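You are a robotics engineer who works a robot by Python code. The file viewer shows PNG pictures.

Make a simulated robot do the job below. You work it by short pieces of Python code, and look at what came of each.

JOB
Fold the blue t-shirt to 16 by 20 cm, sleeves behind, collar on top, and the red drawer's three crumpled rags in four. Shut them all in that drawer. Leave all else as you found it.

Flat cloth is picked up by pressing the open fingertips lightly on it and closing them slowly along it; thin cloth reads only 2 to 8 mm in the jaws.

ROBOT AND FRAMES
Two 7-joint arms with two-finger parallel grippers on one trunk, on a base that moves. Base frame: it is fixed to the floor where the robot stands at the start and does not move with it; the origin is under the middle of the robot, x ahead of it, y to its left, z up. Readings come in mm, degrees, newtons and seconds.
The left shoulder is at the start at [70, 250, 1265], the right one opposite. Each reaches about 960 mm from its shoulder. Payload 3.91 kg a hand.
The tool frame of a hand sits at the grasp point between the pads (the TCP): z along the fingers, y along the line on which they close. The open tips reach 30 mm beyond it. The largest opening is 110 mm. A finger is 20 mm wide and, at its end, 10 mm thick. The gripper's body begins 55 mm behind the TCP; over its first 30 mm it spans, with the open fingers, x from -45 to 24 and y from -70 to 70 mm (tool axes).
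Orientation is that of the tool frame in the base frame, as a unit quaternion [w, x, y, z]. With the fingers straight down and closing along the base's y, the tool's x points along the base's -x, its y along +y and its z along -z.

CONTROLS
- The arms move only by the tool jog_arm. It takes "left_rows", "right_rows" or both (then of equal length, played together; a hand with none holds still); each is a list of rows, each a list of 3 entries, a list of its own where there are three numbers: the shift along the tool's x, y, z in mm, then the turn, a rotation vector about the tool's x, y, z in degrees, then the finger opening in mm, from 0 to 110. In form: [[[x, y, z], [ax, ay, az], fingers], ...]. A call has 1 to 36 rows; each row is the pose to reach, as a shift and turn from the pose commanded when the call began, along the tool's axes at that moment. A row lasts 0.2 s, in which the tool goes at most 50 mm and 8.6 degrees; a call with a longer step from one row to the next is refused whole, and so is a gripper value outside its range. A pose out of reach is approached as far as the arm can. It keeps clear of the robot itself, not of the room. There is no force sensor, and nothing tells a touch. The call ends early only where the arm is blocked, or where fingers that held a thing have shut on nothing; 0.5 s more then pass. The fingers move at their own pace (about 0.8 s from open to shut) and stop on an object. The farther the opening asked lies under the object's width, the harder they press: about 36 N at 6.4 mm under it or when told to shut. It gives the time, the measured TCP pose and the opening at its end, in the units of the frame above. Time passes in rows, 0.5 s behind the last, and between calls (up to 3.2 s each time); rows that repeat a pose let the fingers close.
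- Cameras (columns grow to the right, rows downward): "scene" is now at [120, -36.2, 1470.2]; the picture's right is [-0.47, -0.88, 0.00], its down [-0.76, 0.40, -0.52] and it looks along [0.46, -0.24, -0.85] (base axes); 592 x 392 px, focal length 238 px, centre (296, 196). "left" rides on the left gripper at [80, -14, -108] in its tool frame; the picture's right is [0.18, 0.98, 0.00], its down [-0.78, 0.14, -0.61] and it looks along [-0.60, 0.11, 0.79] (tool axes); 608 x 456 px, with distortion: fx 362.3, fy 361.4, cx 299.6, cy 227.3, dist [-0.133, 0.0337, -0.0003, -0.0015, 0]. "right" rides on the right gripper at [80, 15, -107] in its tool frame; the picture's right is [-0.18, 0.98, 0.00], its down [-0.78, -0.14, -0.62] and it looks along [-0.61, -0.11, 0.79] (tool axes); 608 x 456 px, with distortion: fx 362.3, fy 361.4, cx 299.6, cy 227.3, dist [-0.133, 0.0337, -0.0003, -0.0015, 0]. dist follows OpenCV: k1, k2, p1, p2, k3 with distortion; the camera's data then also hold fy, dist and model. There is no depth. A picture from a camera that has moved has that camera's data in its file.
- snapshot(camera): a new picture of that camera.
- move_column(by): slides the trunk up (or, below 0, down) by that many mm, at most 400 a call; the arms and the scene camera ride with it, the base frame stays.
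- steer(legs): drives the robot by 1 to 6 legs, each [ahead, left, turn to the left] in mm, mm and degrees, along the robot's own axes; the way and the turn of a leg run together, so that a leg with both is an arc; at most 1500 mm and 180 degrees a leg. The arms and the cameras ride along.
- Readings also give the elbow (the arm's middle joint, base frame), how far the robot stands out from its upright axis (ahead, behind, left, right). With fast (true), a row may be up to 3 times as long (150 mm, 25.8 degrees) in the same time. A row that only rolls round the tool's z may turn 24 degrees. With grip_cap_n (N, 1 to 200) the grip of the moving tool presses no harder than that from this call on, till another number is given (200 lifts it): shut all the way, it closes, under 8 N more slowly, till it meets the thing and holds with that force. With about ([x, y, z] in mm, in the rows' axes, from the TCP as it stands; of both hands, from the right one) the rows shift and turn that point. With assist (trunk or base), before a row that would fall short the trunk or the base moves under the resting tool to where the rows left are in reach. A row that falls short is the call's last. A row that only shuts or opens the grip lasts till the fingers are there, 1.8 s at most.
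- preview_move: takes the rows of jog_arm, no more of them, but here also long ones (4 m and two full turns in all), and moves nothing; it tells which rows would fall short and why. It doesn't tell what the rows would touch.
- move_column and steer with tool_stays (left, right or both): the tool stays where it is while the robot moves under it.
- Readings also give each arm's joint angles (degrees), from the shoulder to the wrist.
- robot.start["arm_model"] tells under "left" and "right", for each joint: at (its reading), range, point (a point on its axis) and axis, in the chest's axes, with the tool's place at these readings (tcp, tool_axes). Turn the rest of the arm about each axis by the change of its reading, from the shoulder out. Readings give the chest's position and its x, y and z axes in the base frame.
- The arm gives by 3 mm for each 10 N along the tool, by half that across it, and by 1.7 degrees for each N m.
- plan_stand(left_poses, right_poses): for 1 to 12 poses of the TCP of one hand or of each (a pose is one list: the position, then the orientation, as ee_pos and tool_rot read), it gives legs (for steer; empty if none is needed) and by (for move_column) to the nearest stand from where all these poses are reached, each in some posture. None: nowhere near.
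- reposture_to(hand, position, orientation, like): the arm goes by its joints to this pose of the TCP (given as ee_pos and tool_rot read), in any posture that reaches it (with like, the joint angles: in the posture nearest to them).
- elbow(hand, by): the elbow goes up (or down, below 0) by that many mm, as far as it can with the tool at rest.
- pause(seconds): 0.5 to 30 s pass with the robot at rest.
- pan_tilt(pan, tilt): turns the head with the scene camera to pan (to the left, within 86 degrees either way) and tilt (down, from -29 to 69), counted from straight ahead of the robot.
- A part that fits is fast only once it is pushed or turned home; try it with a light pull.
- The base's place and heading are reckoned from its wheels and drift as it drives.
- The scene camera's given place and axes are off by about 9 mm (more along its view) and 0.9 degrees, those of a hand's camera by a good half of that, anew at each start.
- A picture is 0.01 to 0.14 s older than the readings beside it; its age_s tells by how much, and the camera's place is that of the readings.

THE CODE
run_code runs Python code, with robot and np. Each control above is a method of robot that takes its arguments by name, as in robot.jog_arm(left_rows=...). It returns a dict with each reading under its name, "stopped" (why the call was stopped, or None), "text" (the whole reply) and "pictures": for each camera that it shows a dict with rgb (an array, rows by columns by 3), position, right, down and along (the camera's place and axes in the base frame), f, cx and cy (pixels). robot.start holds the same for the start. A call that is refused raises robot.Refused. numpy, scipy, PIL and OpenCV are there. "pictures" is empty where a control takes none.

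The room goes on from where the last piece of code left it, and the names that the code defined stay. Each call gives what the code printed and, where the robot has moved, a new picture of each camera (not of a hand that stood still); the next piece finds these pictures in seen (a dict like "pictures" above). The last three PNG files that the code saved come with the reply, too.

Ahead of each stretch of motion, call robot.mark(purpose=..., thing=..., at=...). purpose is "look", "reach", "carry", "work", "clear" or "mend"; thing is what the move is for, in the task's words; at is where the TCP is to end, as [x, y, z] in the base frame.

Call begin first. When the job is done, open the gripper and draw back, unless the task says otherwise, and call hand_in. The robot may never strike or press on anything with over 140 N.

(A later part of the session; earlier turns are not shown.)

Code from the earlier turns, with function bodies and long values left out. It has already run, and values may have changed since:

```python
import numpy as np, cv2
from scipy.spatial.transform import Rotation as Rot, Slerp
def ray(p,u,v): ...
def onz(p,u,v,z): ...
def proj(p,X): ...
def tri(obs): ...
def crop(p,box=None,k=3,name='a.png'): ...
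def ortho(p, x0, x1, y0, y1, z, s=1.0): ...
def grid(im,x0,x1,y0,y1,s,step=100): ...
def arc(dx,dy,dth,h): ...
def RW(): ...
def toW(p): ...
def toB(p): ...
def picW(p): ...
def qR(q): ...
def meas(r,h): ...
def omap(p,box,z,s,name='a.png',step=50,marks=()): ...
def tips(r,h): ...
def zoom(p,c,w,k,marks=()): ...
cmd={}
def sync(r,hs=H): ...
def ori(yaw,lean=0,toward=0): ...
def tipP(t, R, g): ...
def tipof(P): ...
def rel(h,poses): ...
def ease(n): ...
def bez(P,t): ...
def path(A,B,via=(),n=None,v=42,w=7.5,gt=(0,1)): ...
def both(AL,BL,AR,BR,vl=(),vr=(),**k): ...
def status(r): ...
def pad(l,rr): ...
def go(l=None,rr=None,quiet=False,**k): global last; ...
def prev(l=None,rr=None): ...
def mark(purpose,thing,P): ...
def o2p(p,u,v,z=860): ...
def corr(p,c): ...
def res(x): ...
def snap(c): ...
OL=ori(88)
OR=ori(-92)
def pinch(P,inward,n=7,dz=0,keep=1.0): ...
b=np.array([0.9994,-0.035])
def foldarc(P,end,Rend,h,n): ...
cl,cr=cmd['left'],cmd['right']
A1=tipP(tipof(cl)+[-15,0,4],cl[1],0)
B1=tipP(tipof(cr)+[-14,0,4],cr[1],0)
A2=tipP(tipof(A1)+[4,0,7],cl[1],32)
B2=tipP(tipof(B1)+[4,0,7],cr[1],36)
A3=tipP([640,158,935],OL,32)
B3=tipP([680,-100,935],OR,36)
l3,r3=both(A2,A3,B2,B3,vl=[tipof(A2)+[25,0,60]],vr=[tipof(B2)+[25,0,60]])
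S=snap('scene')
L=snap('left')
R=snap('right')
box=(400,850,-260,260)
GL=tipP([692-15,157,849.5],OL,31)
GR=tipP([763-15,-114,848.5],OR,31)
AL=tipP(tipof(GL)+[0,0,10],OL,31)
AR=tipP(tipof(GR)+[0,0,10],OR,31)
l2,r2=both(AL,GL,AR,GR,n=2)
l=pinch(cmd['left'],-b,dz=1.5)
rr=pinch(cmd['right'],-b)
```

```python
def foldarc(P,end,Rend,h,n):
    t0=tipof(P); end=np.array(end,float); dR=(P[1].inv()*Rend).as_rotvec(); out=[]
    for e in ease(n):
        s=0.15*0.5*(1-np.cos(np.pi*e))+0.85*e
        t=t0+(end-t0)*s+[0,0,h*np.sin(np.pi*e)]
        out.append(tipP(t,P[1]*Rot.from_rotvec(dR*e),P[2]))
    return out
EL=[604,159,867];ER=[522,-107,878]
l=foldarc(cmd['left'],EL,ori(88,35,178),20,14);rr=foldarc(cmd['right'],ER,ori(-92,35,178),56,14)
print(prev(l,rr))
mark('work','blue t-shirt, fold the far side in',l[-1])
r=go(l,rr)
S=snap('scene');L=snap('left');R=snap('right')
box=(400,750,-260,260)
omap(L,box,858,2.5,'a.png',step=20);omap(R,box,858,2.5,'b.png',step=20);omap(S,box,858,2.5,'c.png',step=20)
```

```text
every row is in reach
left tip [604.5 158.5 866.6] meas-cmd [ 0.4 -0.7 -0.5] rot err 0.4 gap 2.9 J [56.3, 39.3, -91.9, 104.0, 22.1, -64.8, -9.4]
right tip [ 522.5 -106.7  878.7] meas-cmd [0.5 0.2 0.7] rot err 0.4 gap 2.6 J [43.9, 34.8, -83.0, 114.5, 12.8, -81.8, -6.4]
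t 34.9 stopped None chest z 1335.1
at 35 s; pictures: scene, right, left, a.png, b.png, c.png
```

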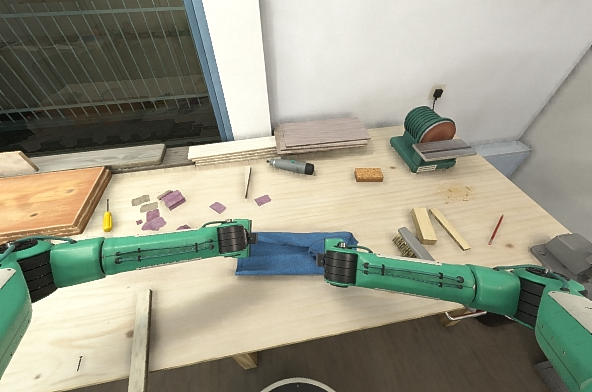

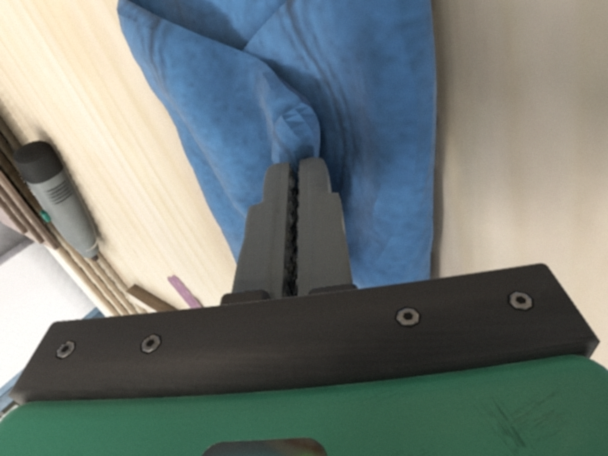

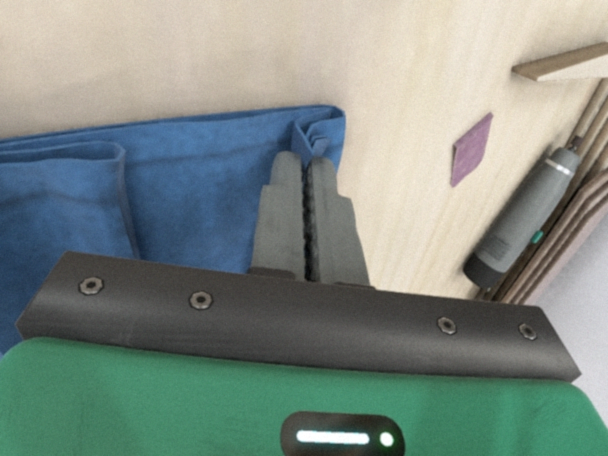

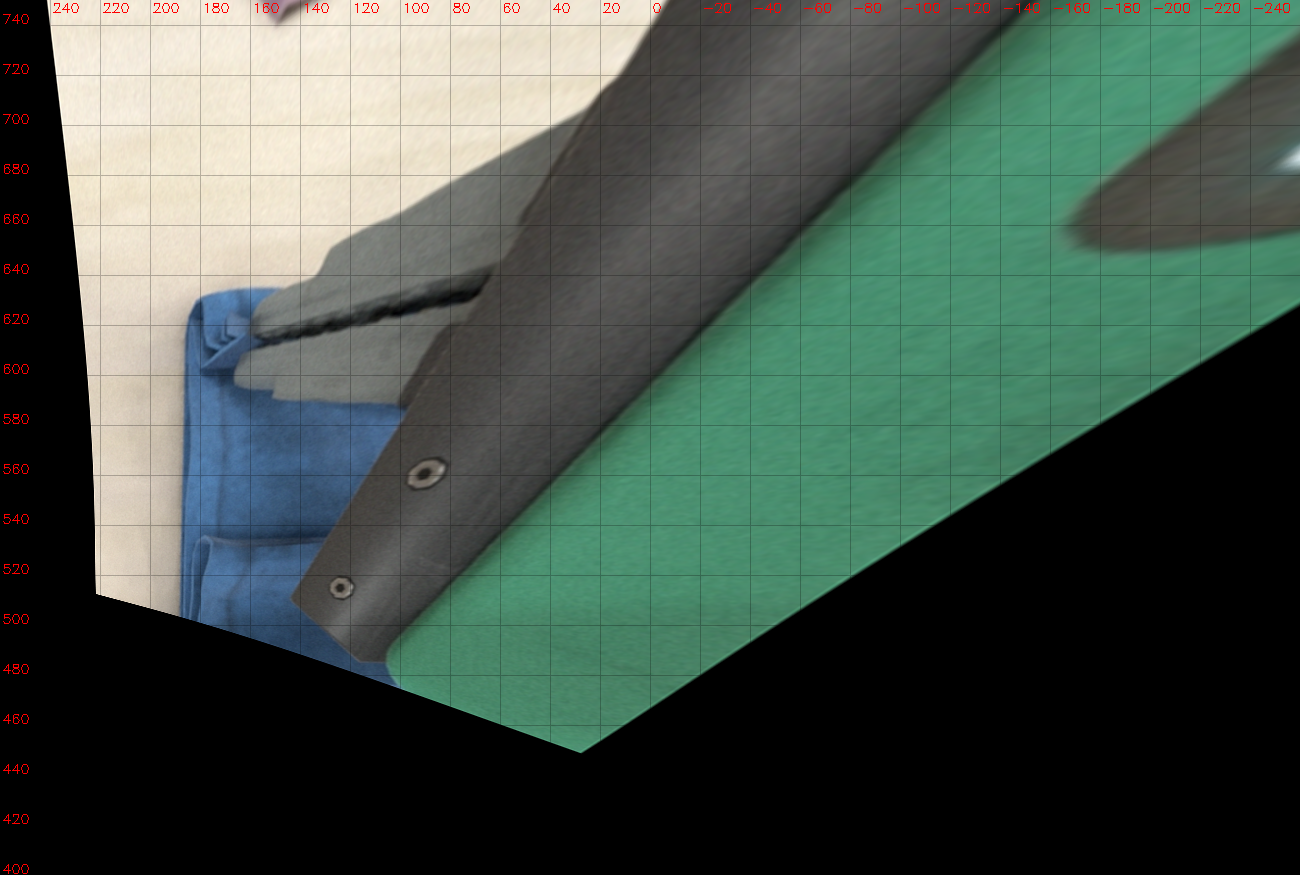

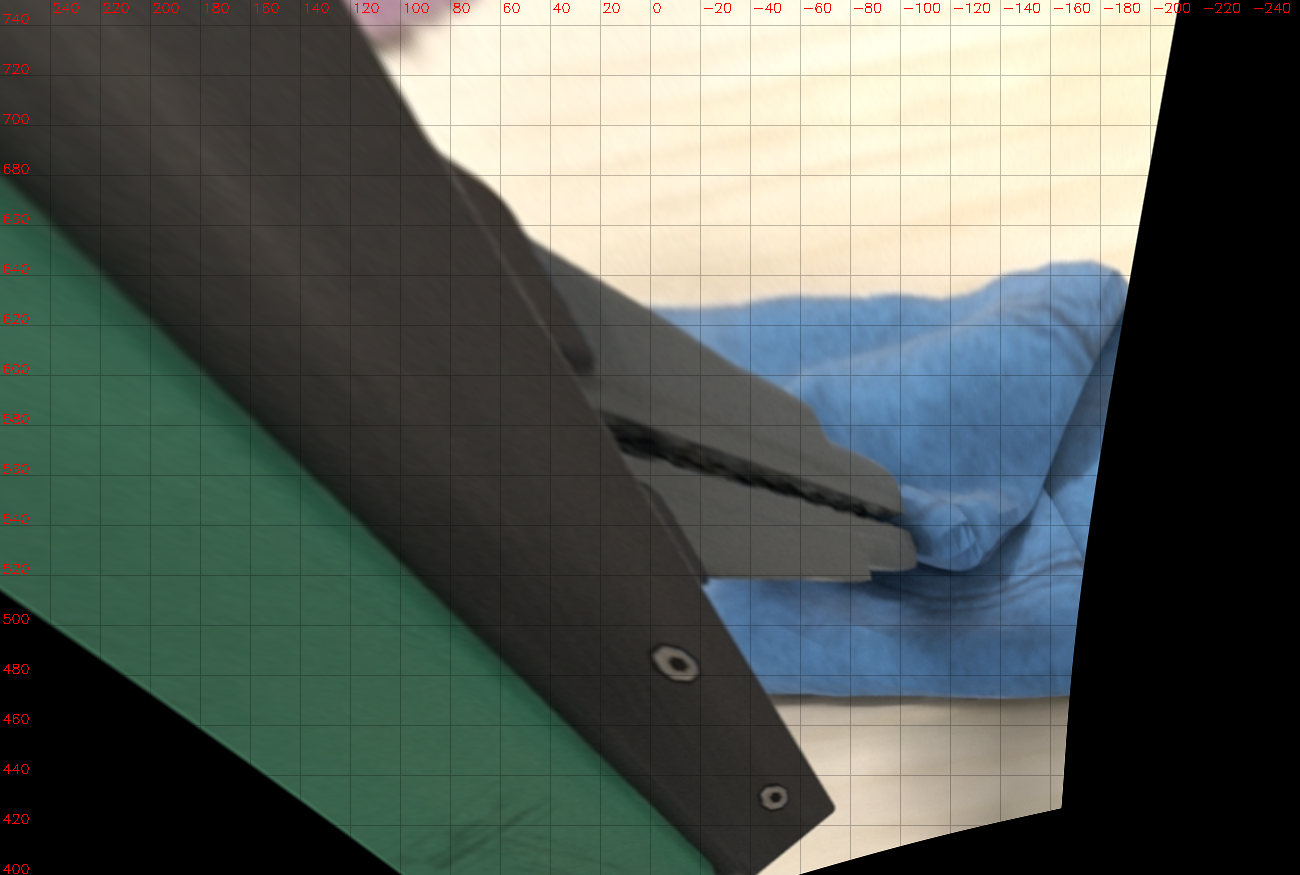

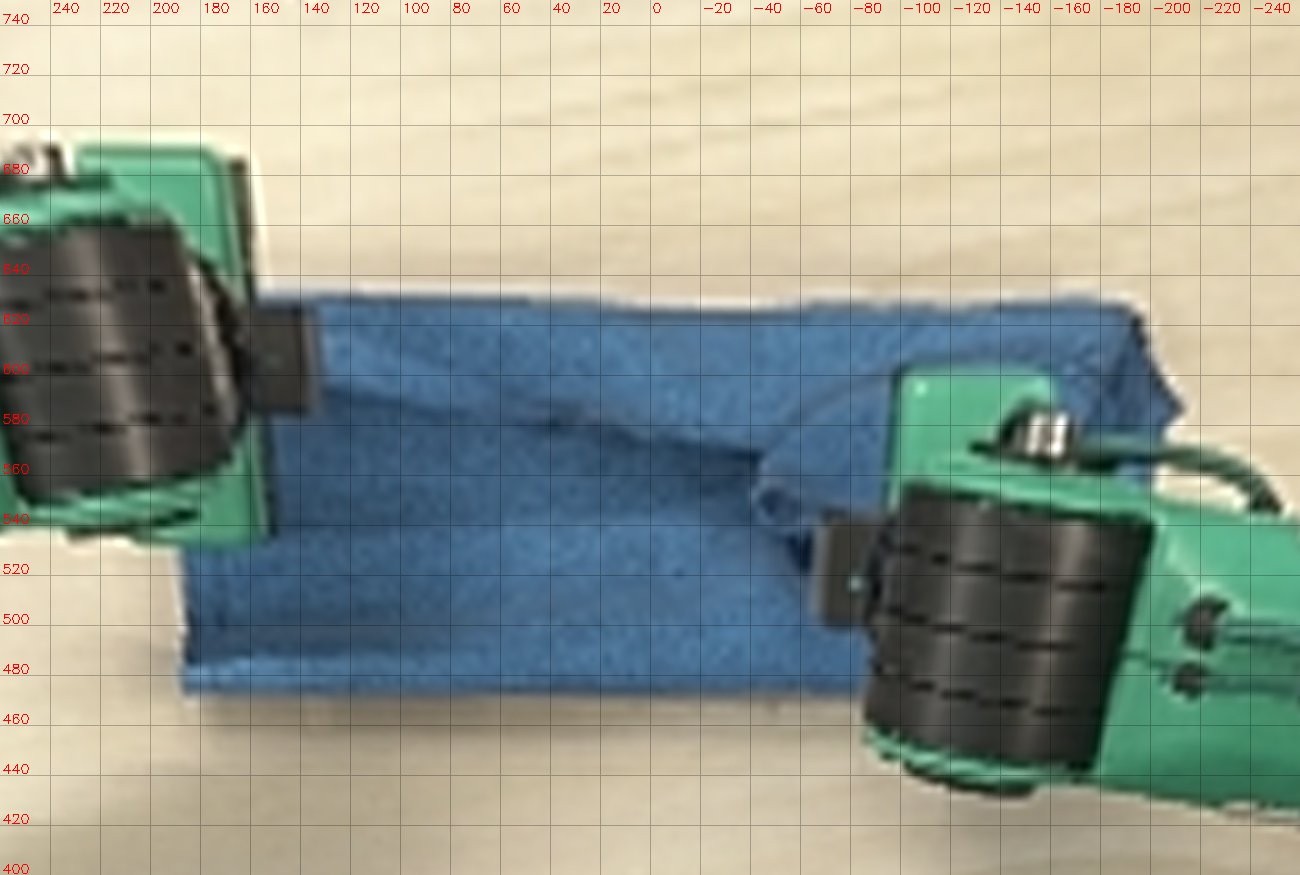

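```python
cl,cr=cmd['left'],cmd['right']
A2=tipP(tipof(cl)+[3,0,8],cl[1],28);B2=tipP(tipof(cr)+[3,0,8],cr[1],28)
l2,r2=both(cl,A2,cr,B2,n=3)
OLF=ori(0);ORN=ori(180,25,180)
A3=tipP([615,-40,985],ori(25),32);B3=tipP([440,-200,965],ori(-160,25,180),32)
l3,r3=both(A2,A3,B2,B3,vl=[tipof(A2)+[-55,0,30],[560,120,985]],vr=[tipof(B2)+[-55,0,30]])
print(len(l3),prev(l2+l3,r2+r3))
mark('clear','blue t-shirt, far side',A3)
r=go(l2+l3,r2+r3)
S=snap('scene');L=snap('left');R=snap('right')
box=(400,750,-260,260)
omap(L,box,858,2.5,'a.png',step=20);omap(R,box,858,2.5,'b.png',step=20);omap(S,box,858,2.5,'c.png',step=20)
```

```text
12 every row is in reach
left tip [615.6 -41.2 984.6] meas-cmd [ 0.7 -1.3 -0.4] rot err 0.2 gap 30.9 J [78.6, 9.1, -92.7, 76.2, 80.0, -83.0, -87.0]
right tip [ 441.1 -200.3  964.4] meas-cmd [ 1.1 -0.4 -0.6] rot err 0.5 gap 30.6 J [26.3, 47.2, -53.6, 135.6, 27.2, -94.4, 45.1]
t 40.1 stopped None chest z 1334.9
at 40 s; pictures: scene, right, left, a.png, b.png, c.png
```

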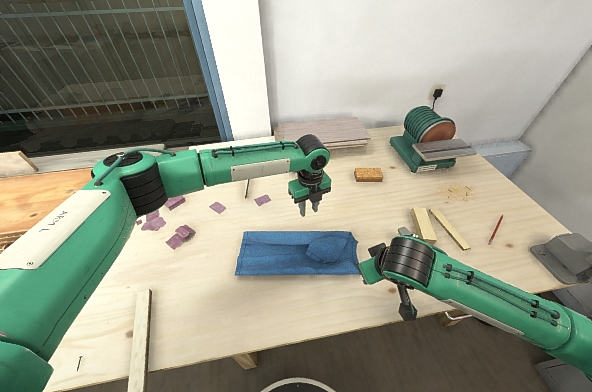

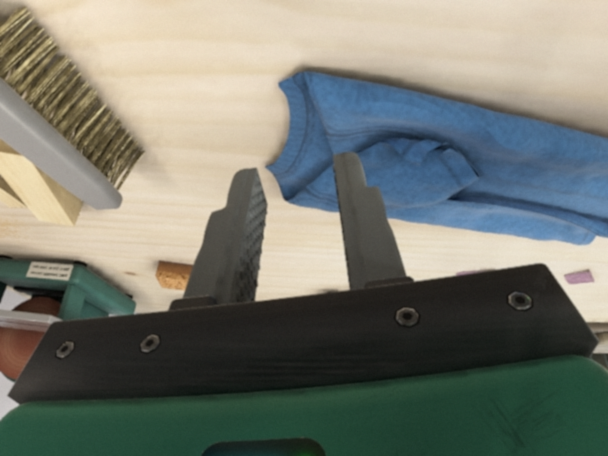

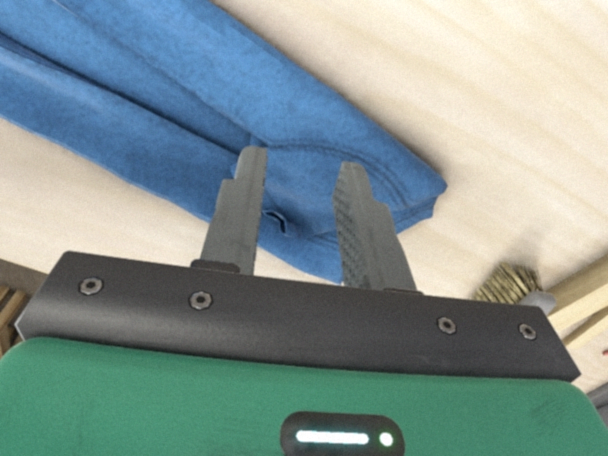

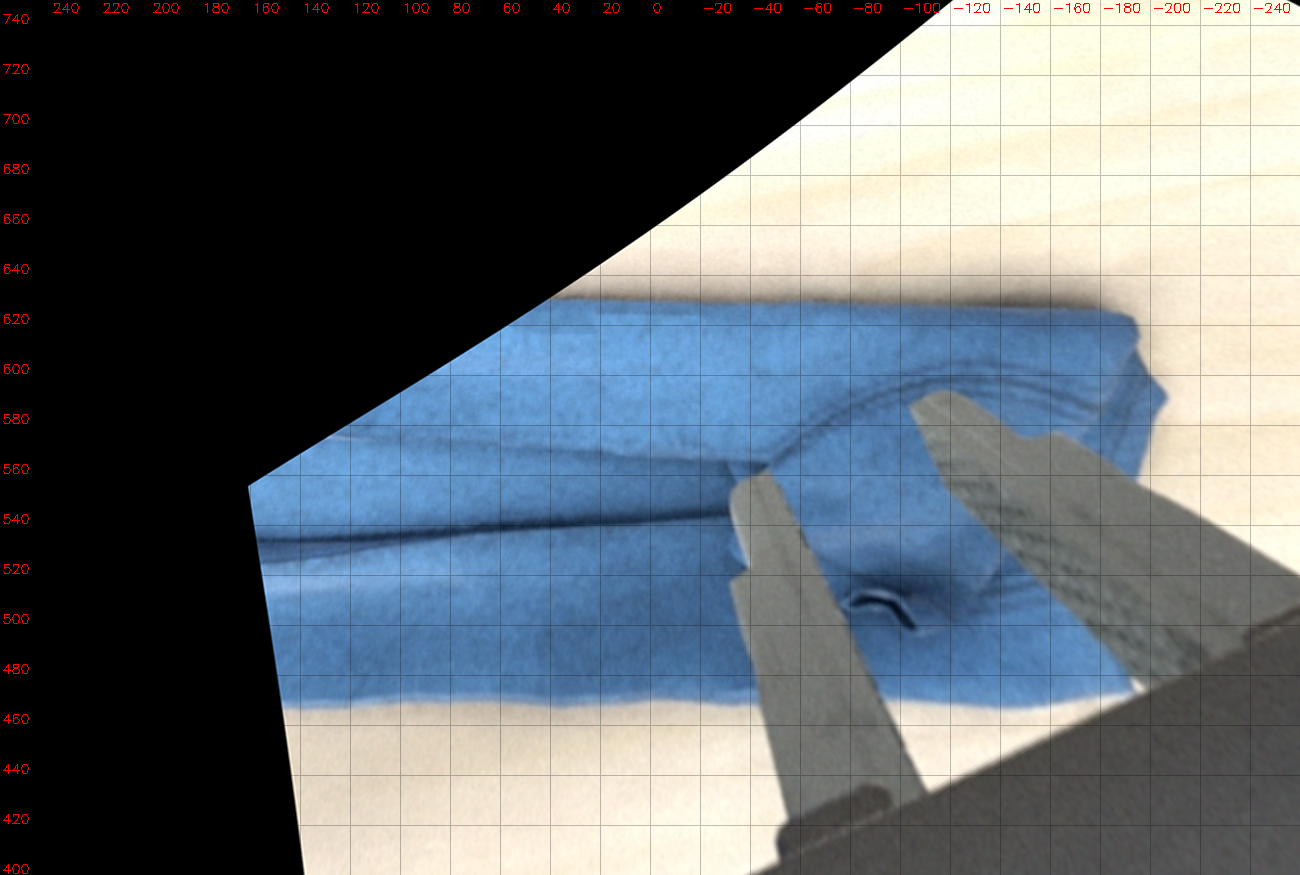

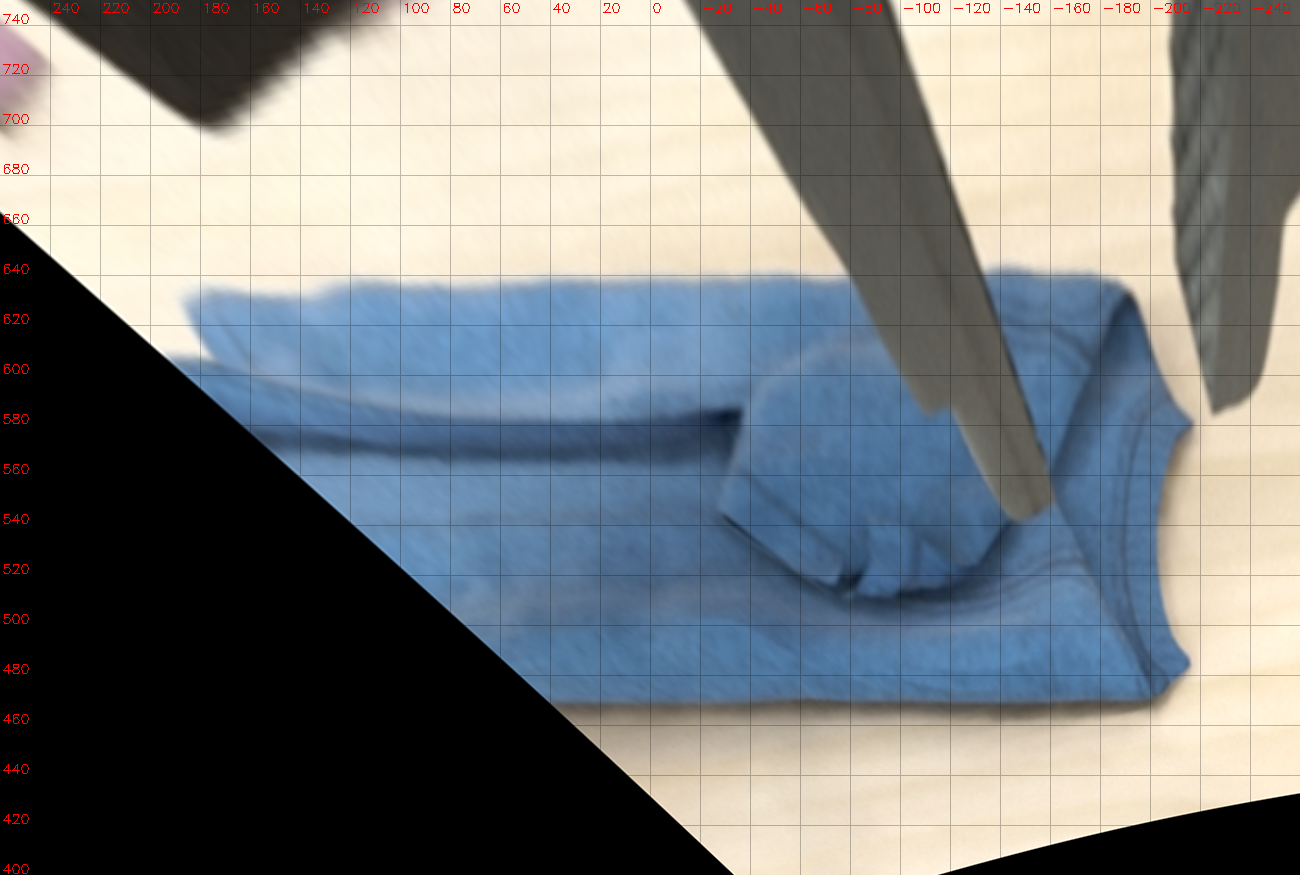

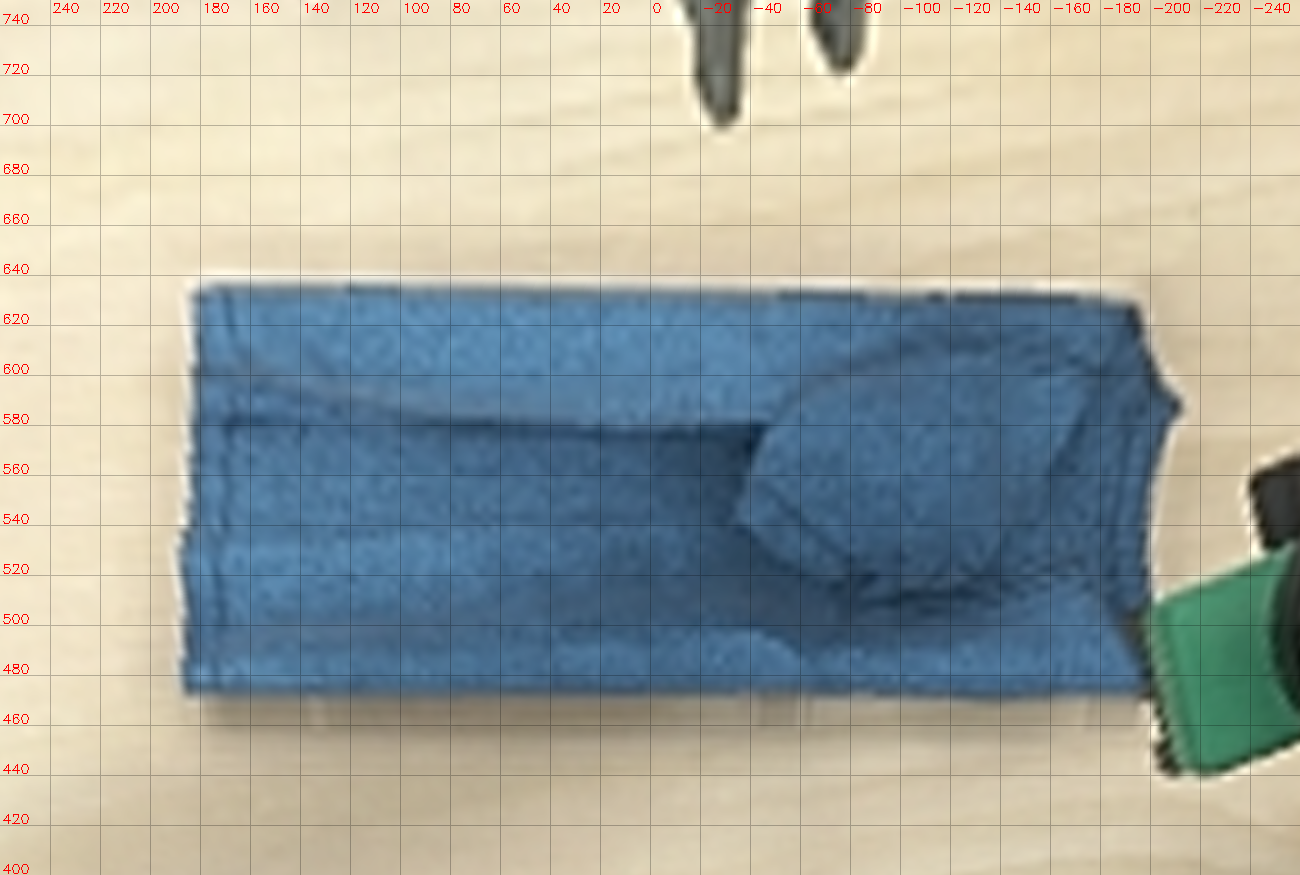

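```python
def lean(R,deg,toward):
    t=np.radians(toward); return Rot.from_rotvec(np.radians(deg)*np.array([-np.sin(t),np.cos(t),0]))*R
OLF=ori(0);ORN=ori(180,22,180)
GL=tipP([607,-177,852],lean(OLF,3.5,-90),32);GR=tipP([485,-183,852.5],lean(ORN,3.5,-90),32)
AL=tipP(tipof(GL)+[0,0,14],GL[1],32);AR=tipP(tipof(GR)+[0,0,14],GR[1],32)
l,rr=both(cmd['left'],AL,cmd['right'],AR,vl=[tipof(AL)+[0,0,70]],vr=[tipof(AR)+[0,0,55]])
l2,r2=both(AL,GL,AR,GR,n=3)
fl=foldarc(GL,[610,135,882],lean(OLF,35,90),85,18);fr=foldarc(GR,[488,140,882],lean(ORN,35,90),85,18)
print(len(l),prev(l+l2+fl,rr+r2+fr))
```

```text
6 every row is in reach
at 40 s; pictures: scene
```

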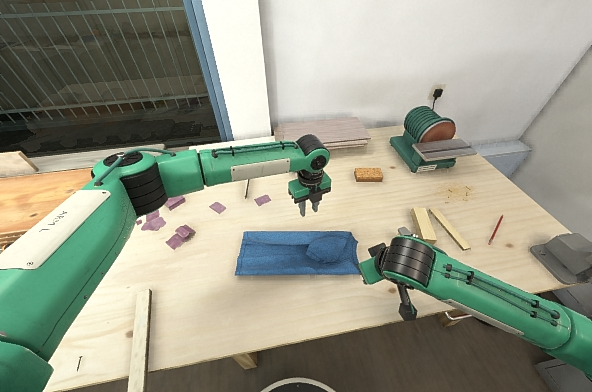

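```python
mark('reach','blue t-shirt, shoulders',GL)
l,rr=both(cmd['left'],AL,cmd['right'],AR,vl=[tipof(AL)+[0,0,70]],vr=[tipof(AR)+[0,0,55]],n=7)
r=go(l+l2,rr+r2)
```

```text
left tip [ 608.6 -177.9  855.5] meas-cmd [ 1.5 -1.   3.5] rot err 0.3 gap 30.9 J [67.8, -18.7, -99.0, 37.3, 75.9, -75.4, -119.8]
right tip [ 485.3 -182.8  856.1] meas-cmd [ 0.2 -0.1  3.5] rot err 0.5 gap 30.6 J [19.0, 39.8, -50.9, 117.2, 23.1, -79.9, 57.0]
t 42.4 stopped None chest z 1335.3
at 42 s; pictures: scene, right, left
```

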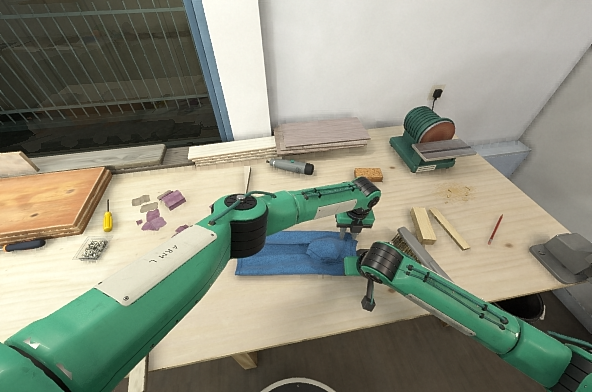

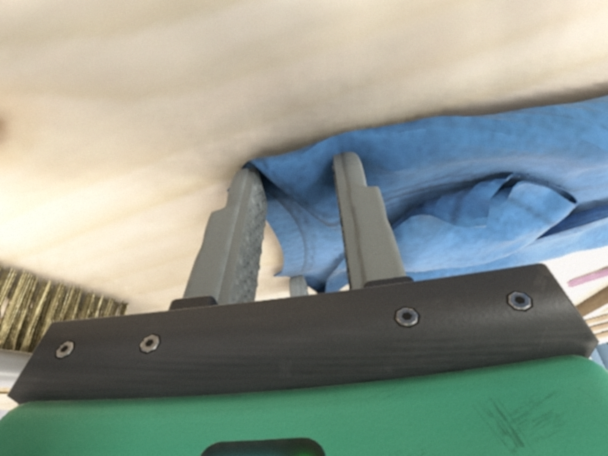

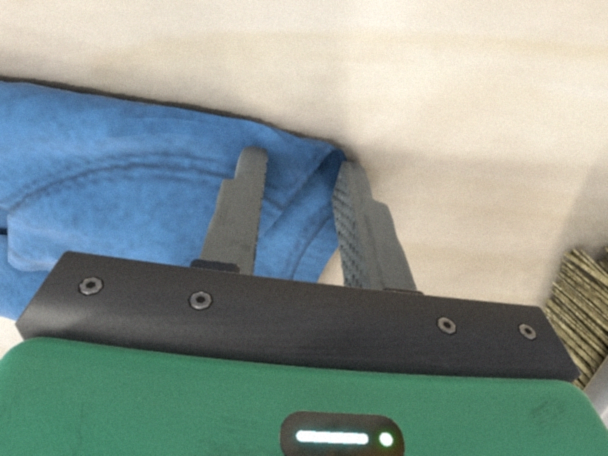

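```python
mark('work','blue t-shirt, pinch the shoulders',GL)
l=pinch(cmd['left'],[0,1]);rr=pinch(cmd['right'],[0,1])
r=go(l,rr)
crop(snap('left'),(180,60,460,300),3,'a.png');crop(snap('right'),(160,60,440,300),3,'b.png')
```

```text
left tip [ 608.  -165.6  856.1] meas-cmd [ 0.9 -3.1  4.1] rot err 0.3 gap 2.7 J [68.1, -15.8, -98.9, 41.8, 75.5, -75.6, -118.4]
right tip [ 485.5 -168.3  856.4] meas-cmd [0.4 0.1 3.8] rot err 0.4 gap 4.1 J [19.6, 37.6, -51.7, 116.9, 21.9, -81.7, 57.7]
t 48.9 stopped None chest z 1335.1
at 49 s; pictures: scene, right, left, a.png, b.png
```

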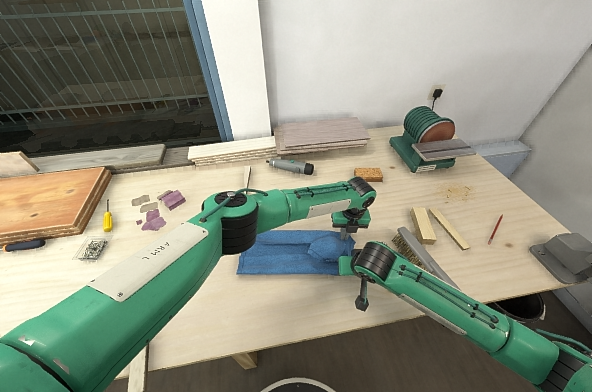

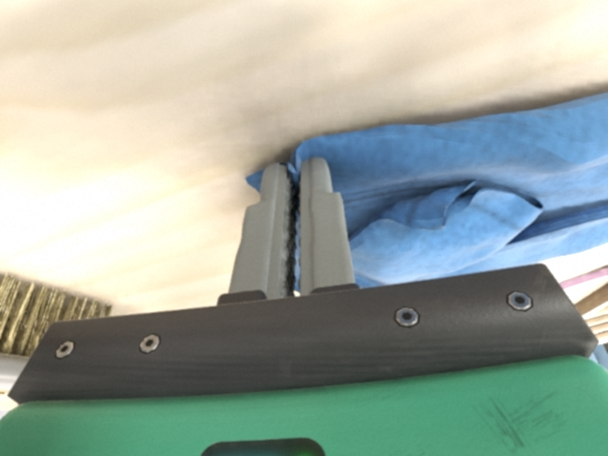

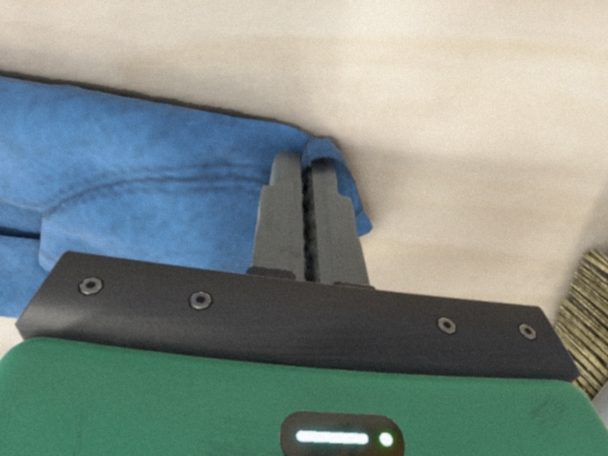

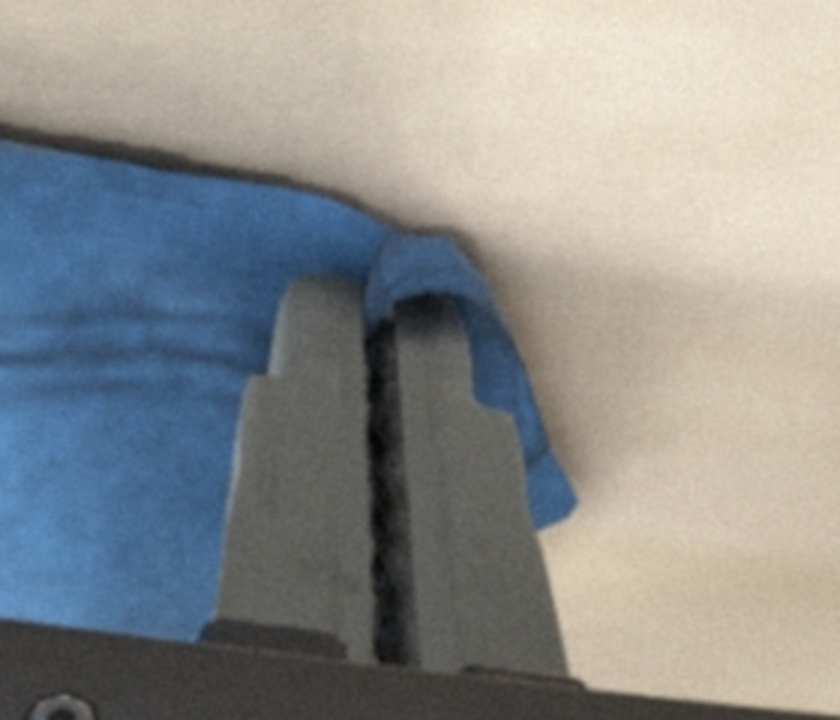

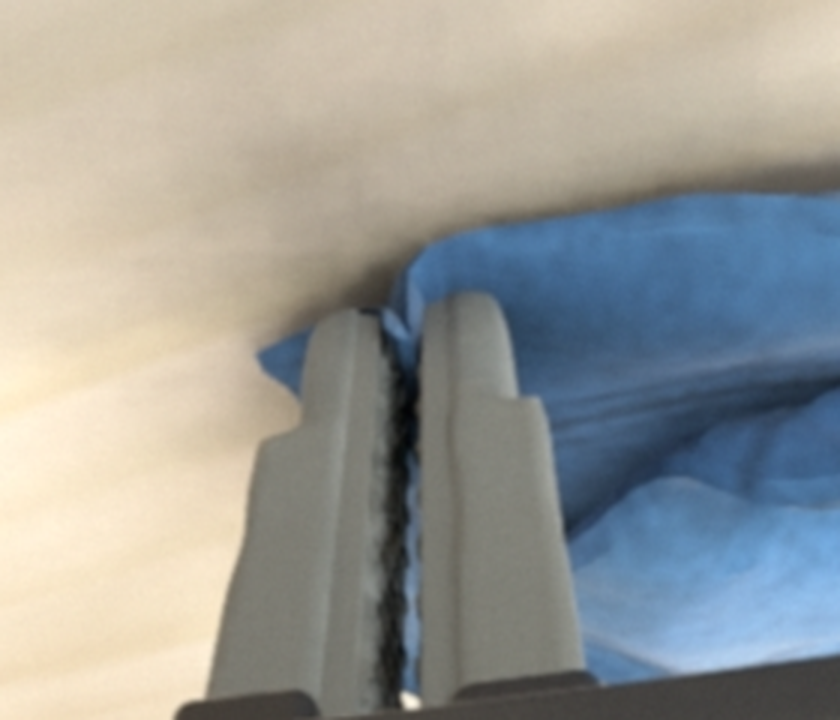

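```python
fl=foldarc(cmd['left'],[611,132,884],lean(OLF,35,90),85,18);fr=foldarc(cmd['right'],[489,132,884],lean(ORN,35,90),85,18)
mark('work','blue t-shirt, fold the collar half over',fl[-1])
r=go(fl[:7],fr[:7])
crop(snap('left'),None,2,'a.png');crop(snap('right'),None,2,'b.png');crop(snap('scene'),(200,160,420,320),5,'c.png')
```

```text
left tip [609.5 -57.7 939.4] meas-cmd [ 1.1  1.3 -1. ] rot err 0.1 gap 2.6 J [74.1, 11.7, -93.4, 77.2, 80.3, -70.6, -113.9]
right tip [487.  -62.3 941.2] meas-cmd [0.6 0.4 0.5] rot err 0.4 gap 3.7 J [33.3, 17.7, -61.4, 115.5, 14.4, -112.9, 60.7]
t 51.5 stopped None chest z 1335.0
at 52 s; pictures: scene, right, left, a.png, b.png, c.png
```

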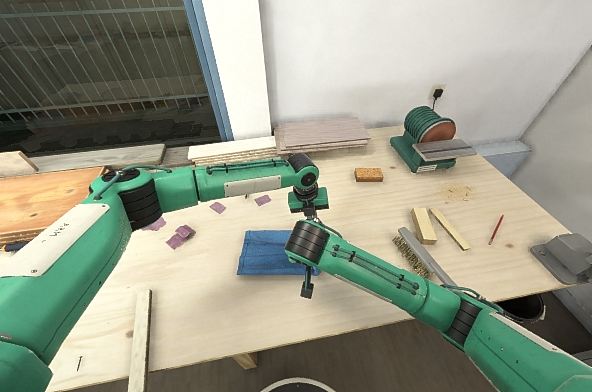

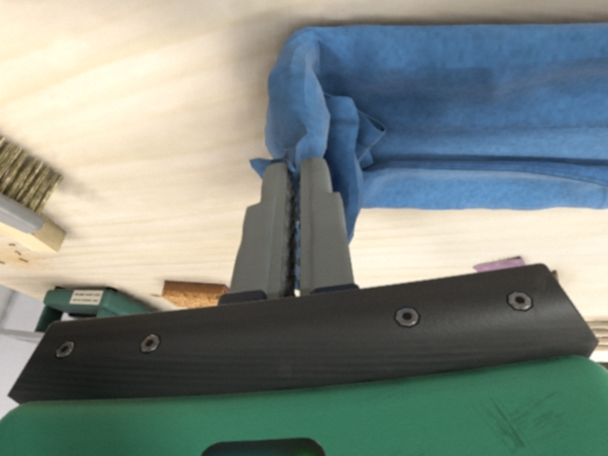

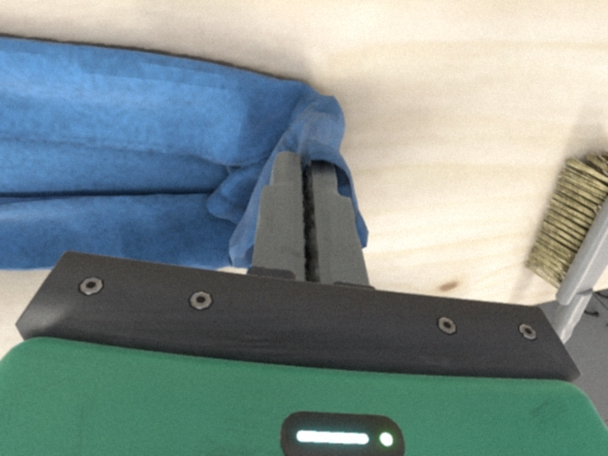

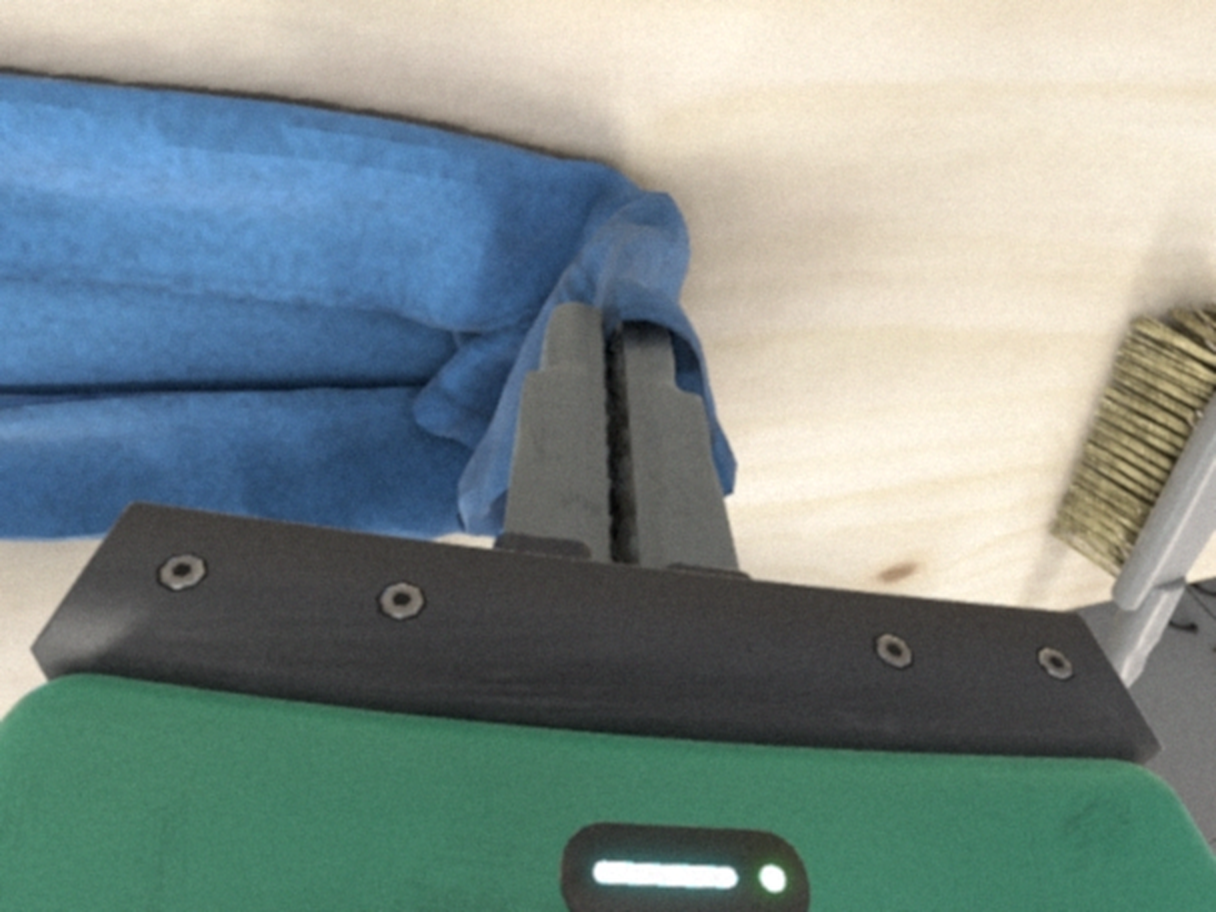

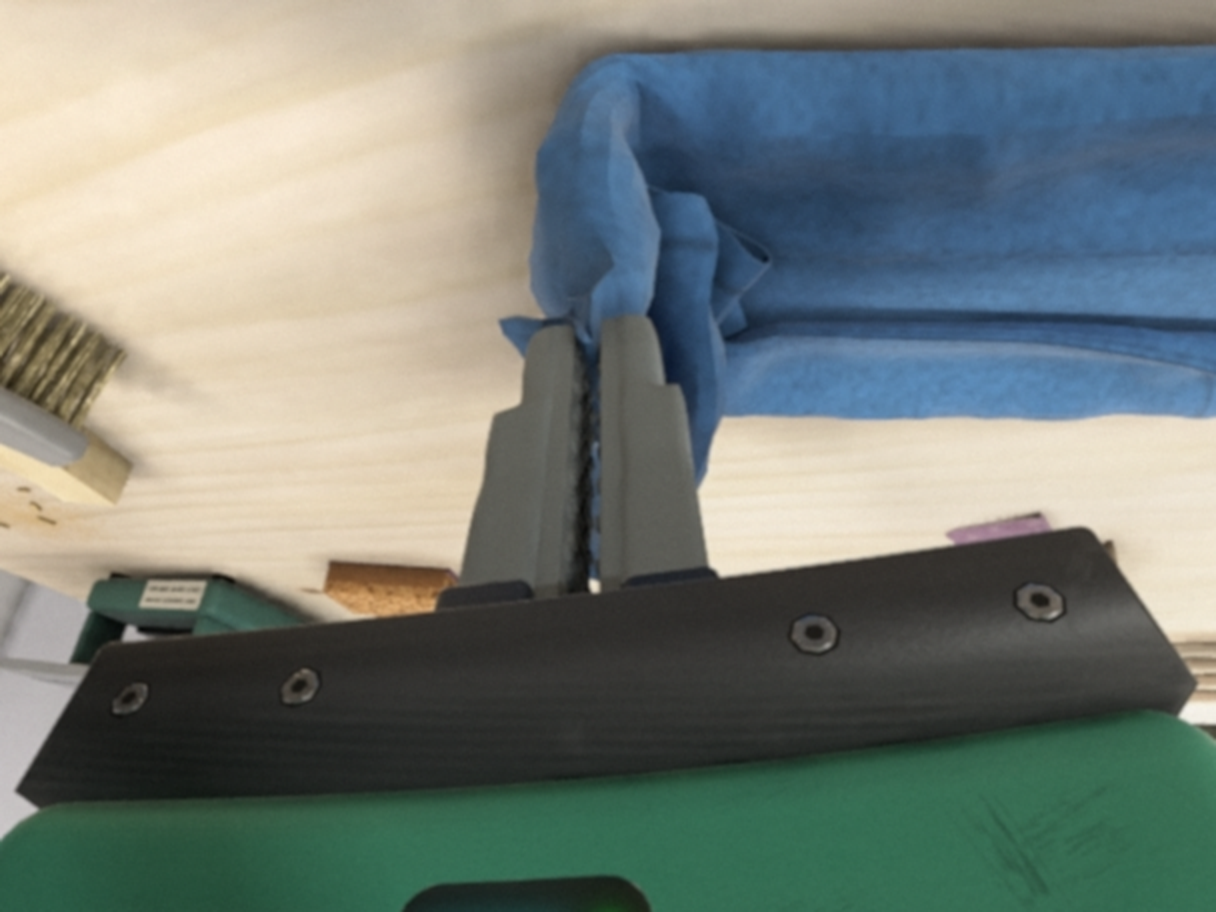

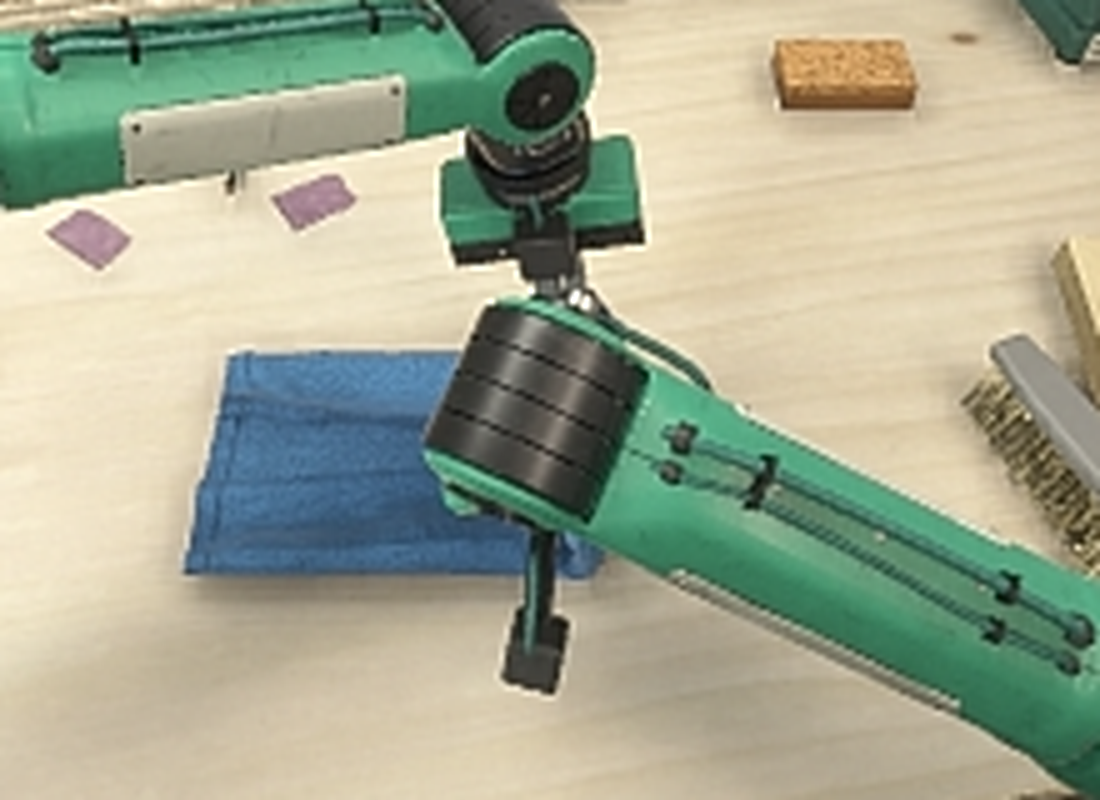

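```python
S=snap('scene');omap(S,(400,750,-260,260),858,2.5,'c.png',step=20)
```

```text
at 52 s; pictures: c.png
```

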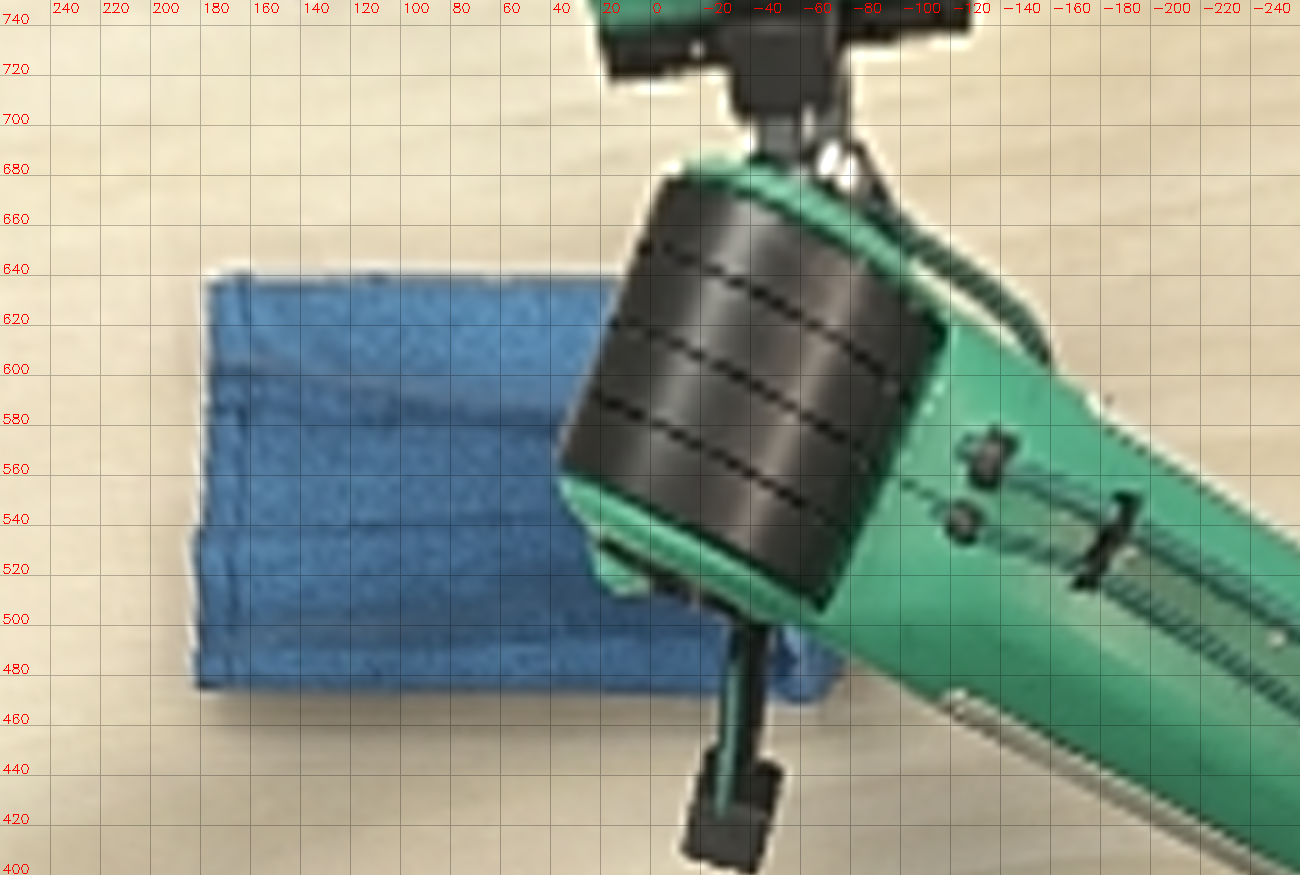

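```python
EL=tipP([613,114,886],lean(OLF,35,90),0);ER=tipP([490,118,886],lean(ORN,35,90),0)
l,rr=both(cmd['left'],EL,cmd['right'],ER,vl=[[610,0,975],[613,90,945]],vr=[[487,0,975],[490,94,945]],n=11)
print(prev(l,rr))
mark('work','blue t-shirt, fold the collar half over',EL)
r=go(l,rr)
S=snap('scene');L=snap('left');R=snap('right')
box=(400,750,-160,260)
omap(L,box,862,2.5,'a.png',step=20);omap(R,box,862,2.5,'b.png',step=20);omap(S,box,862,2.5,'c.png',step=20)
```

```text
every row is in reach
left tip [613.3 114.3 886.1] meas-cmd [0.3 0.3 0.1] rot err 0.3 gap 2.6 J [58.9, 38.2, -82.0, 82.8, 96.8, -52.9, -147.5]
right tip [489.6 118.8 887.7] meas-cmd [-0.3  0.7  1.8] rot err 0.3 gap 3.6 J [61.2, -15.4, -102.9, 70.4, 42.5, -111.1, 83.2]
t 55.0 stopped None chest z 1334.6
at 55 s; pictures: scene, right, left, a.png, b.png, c.png
```

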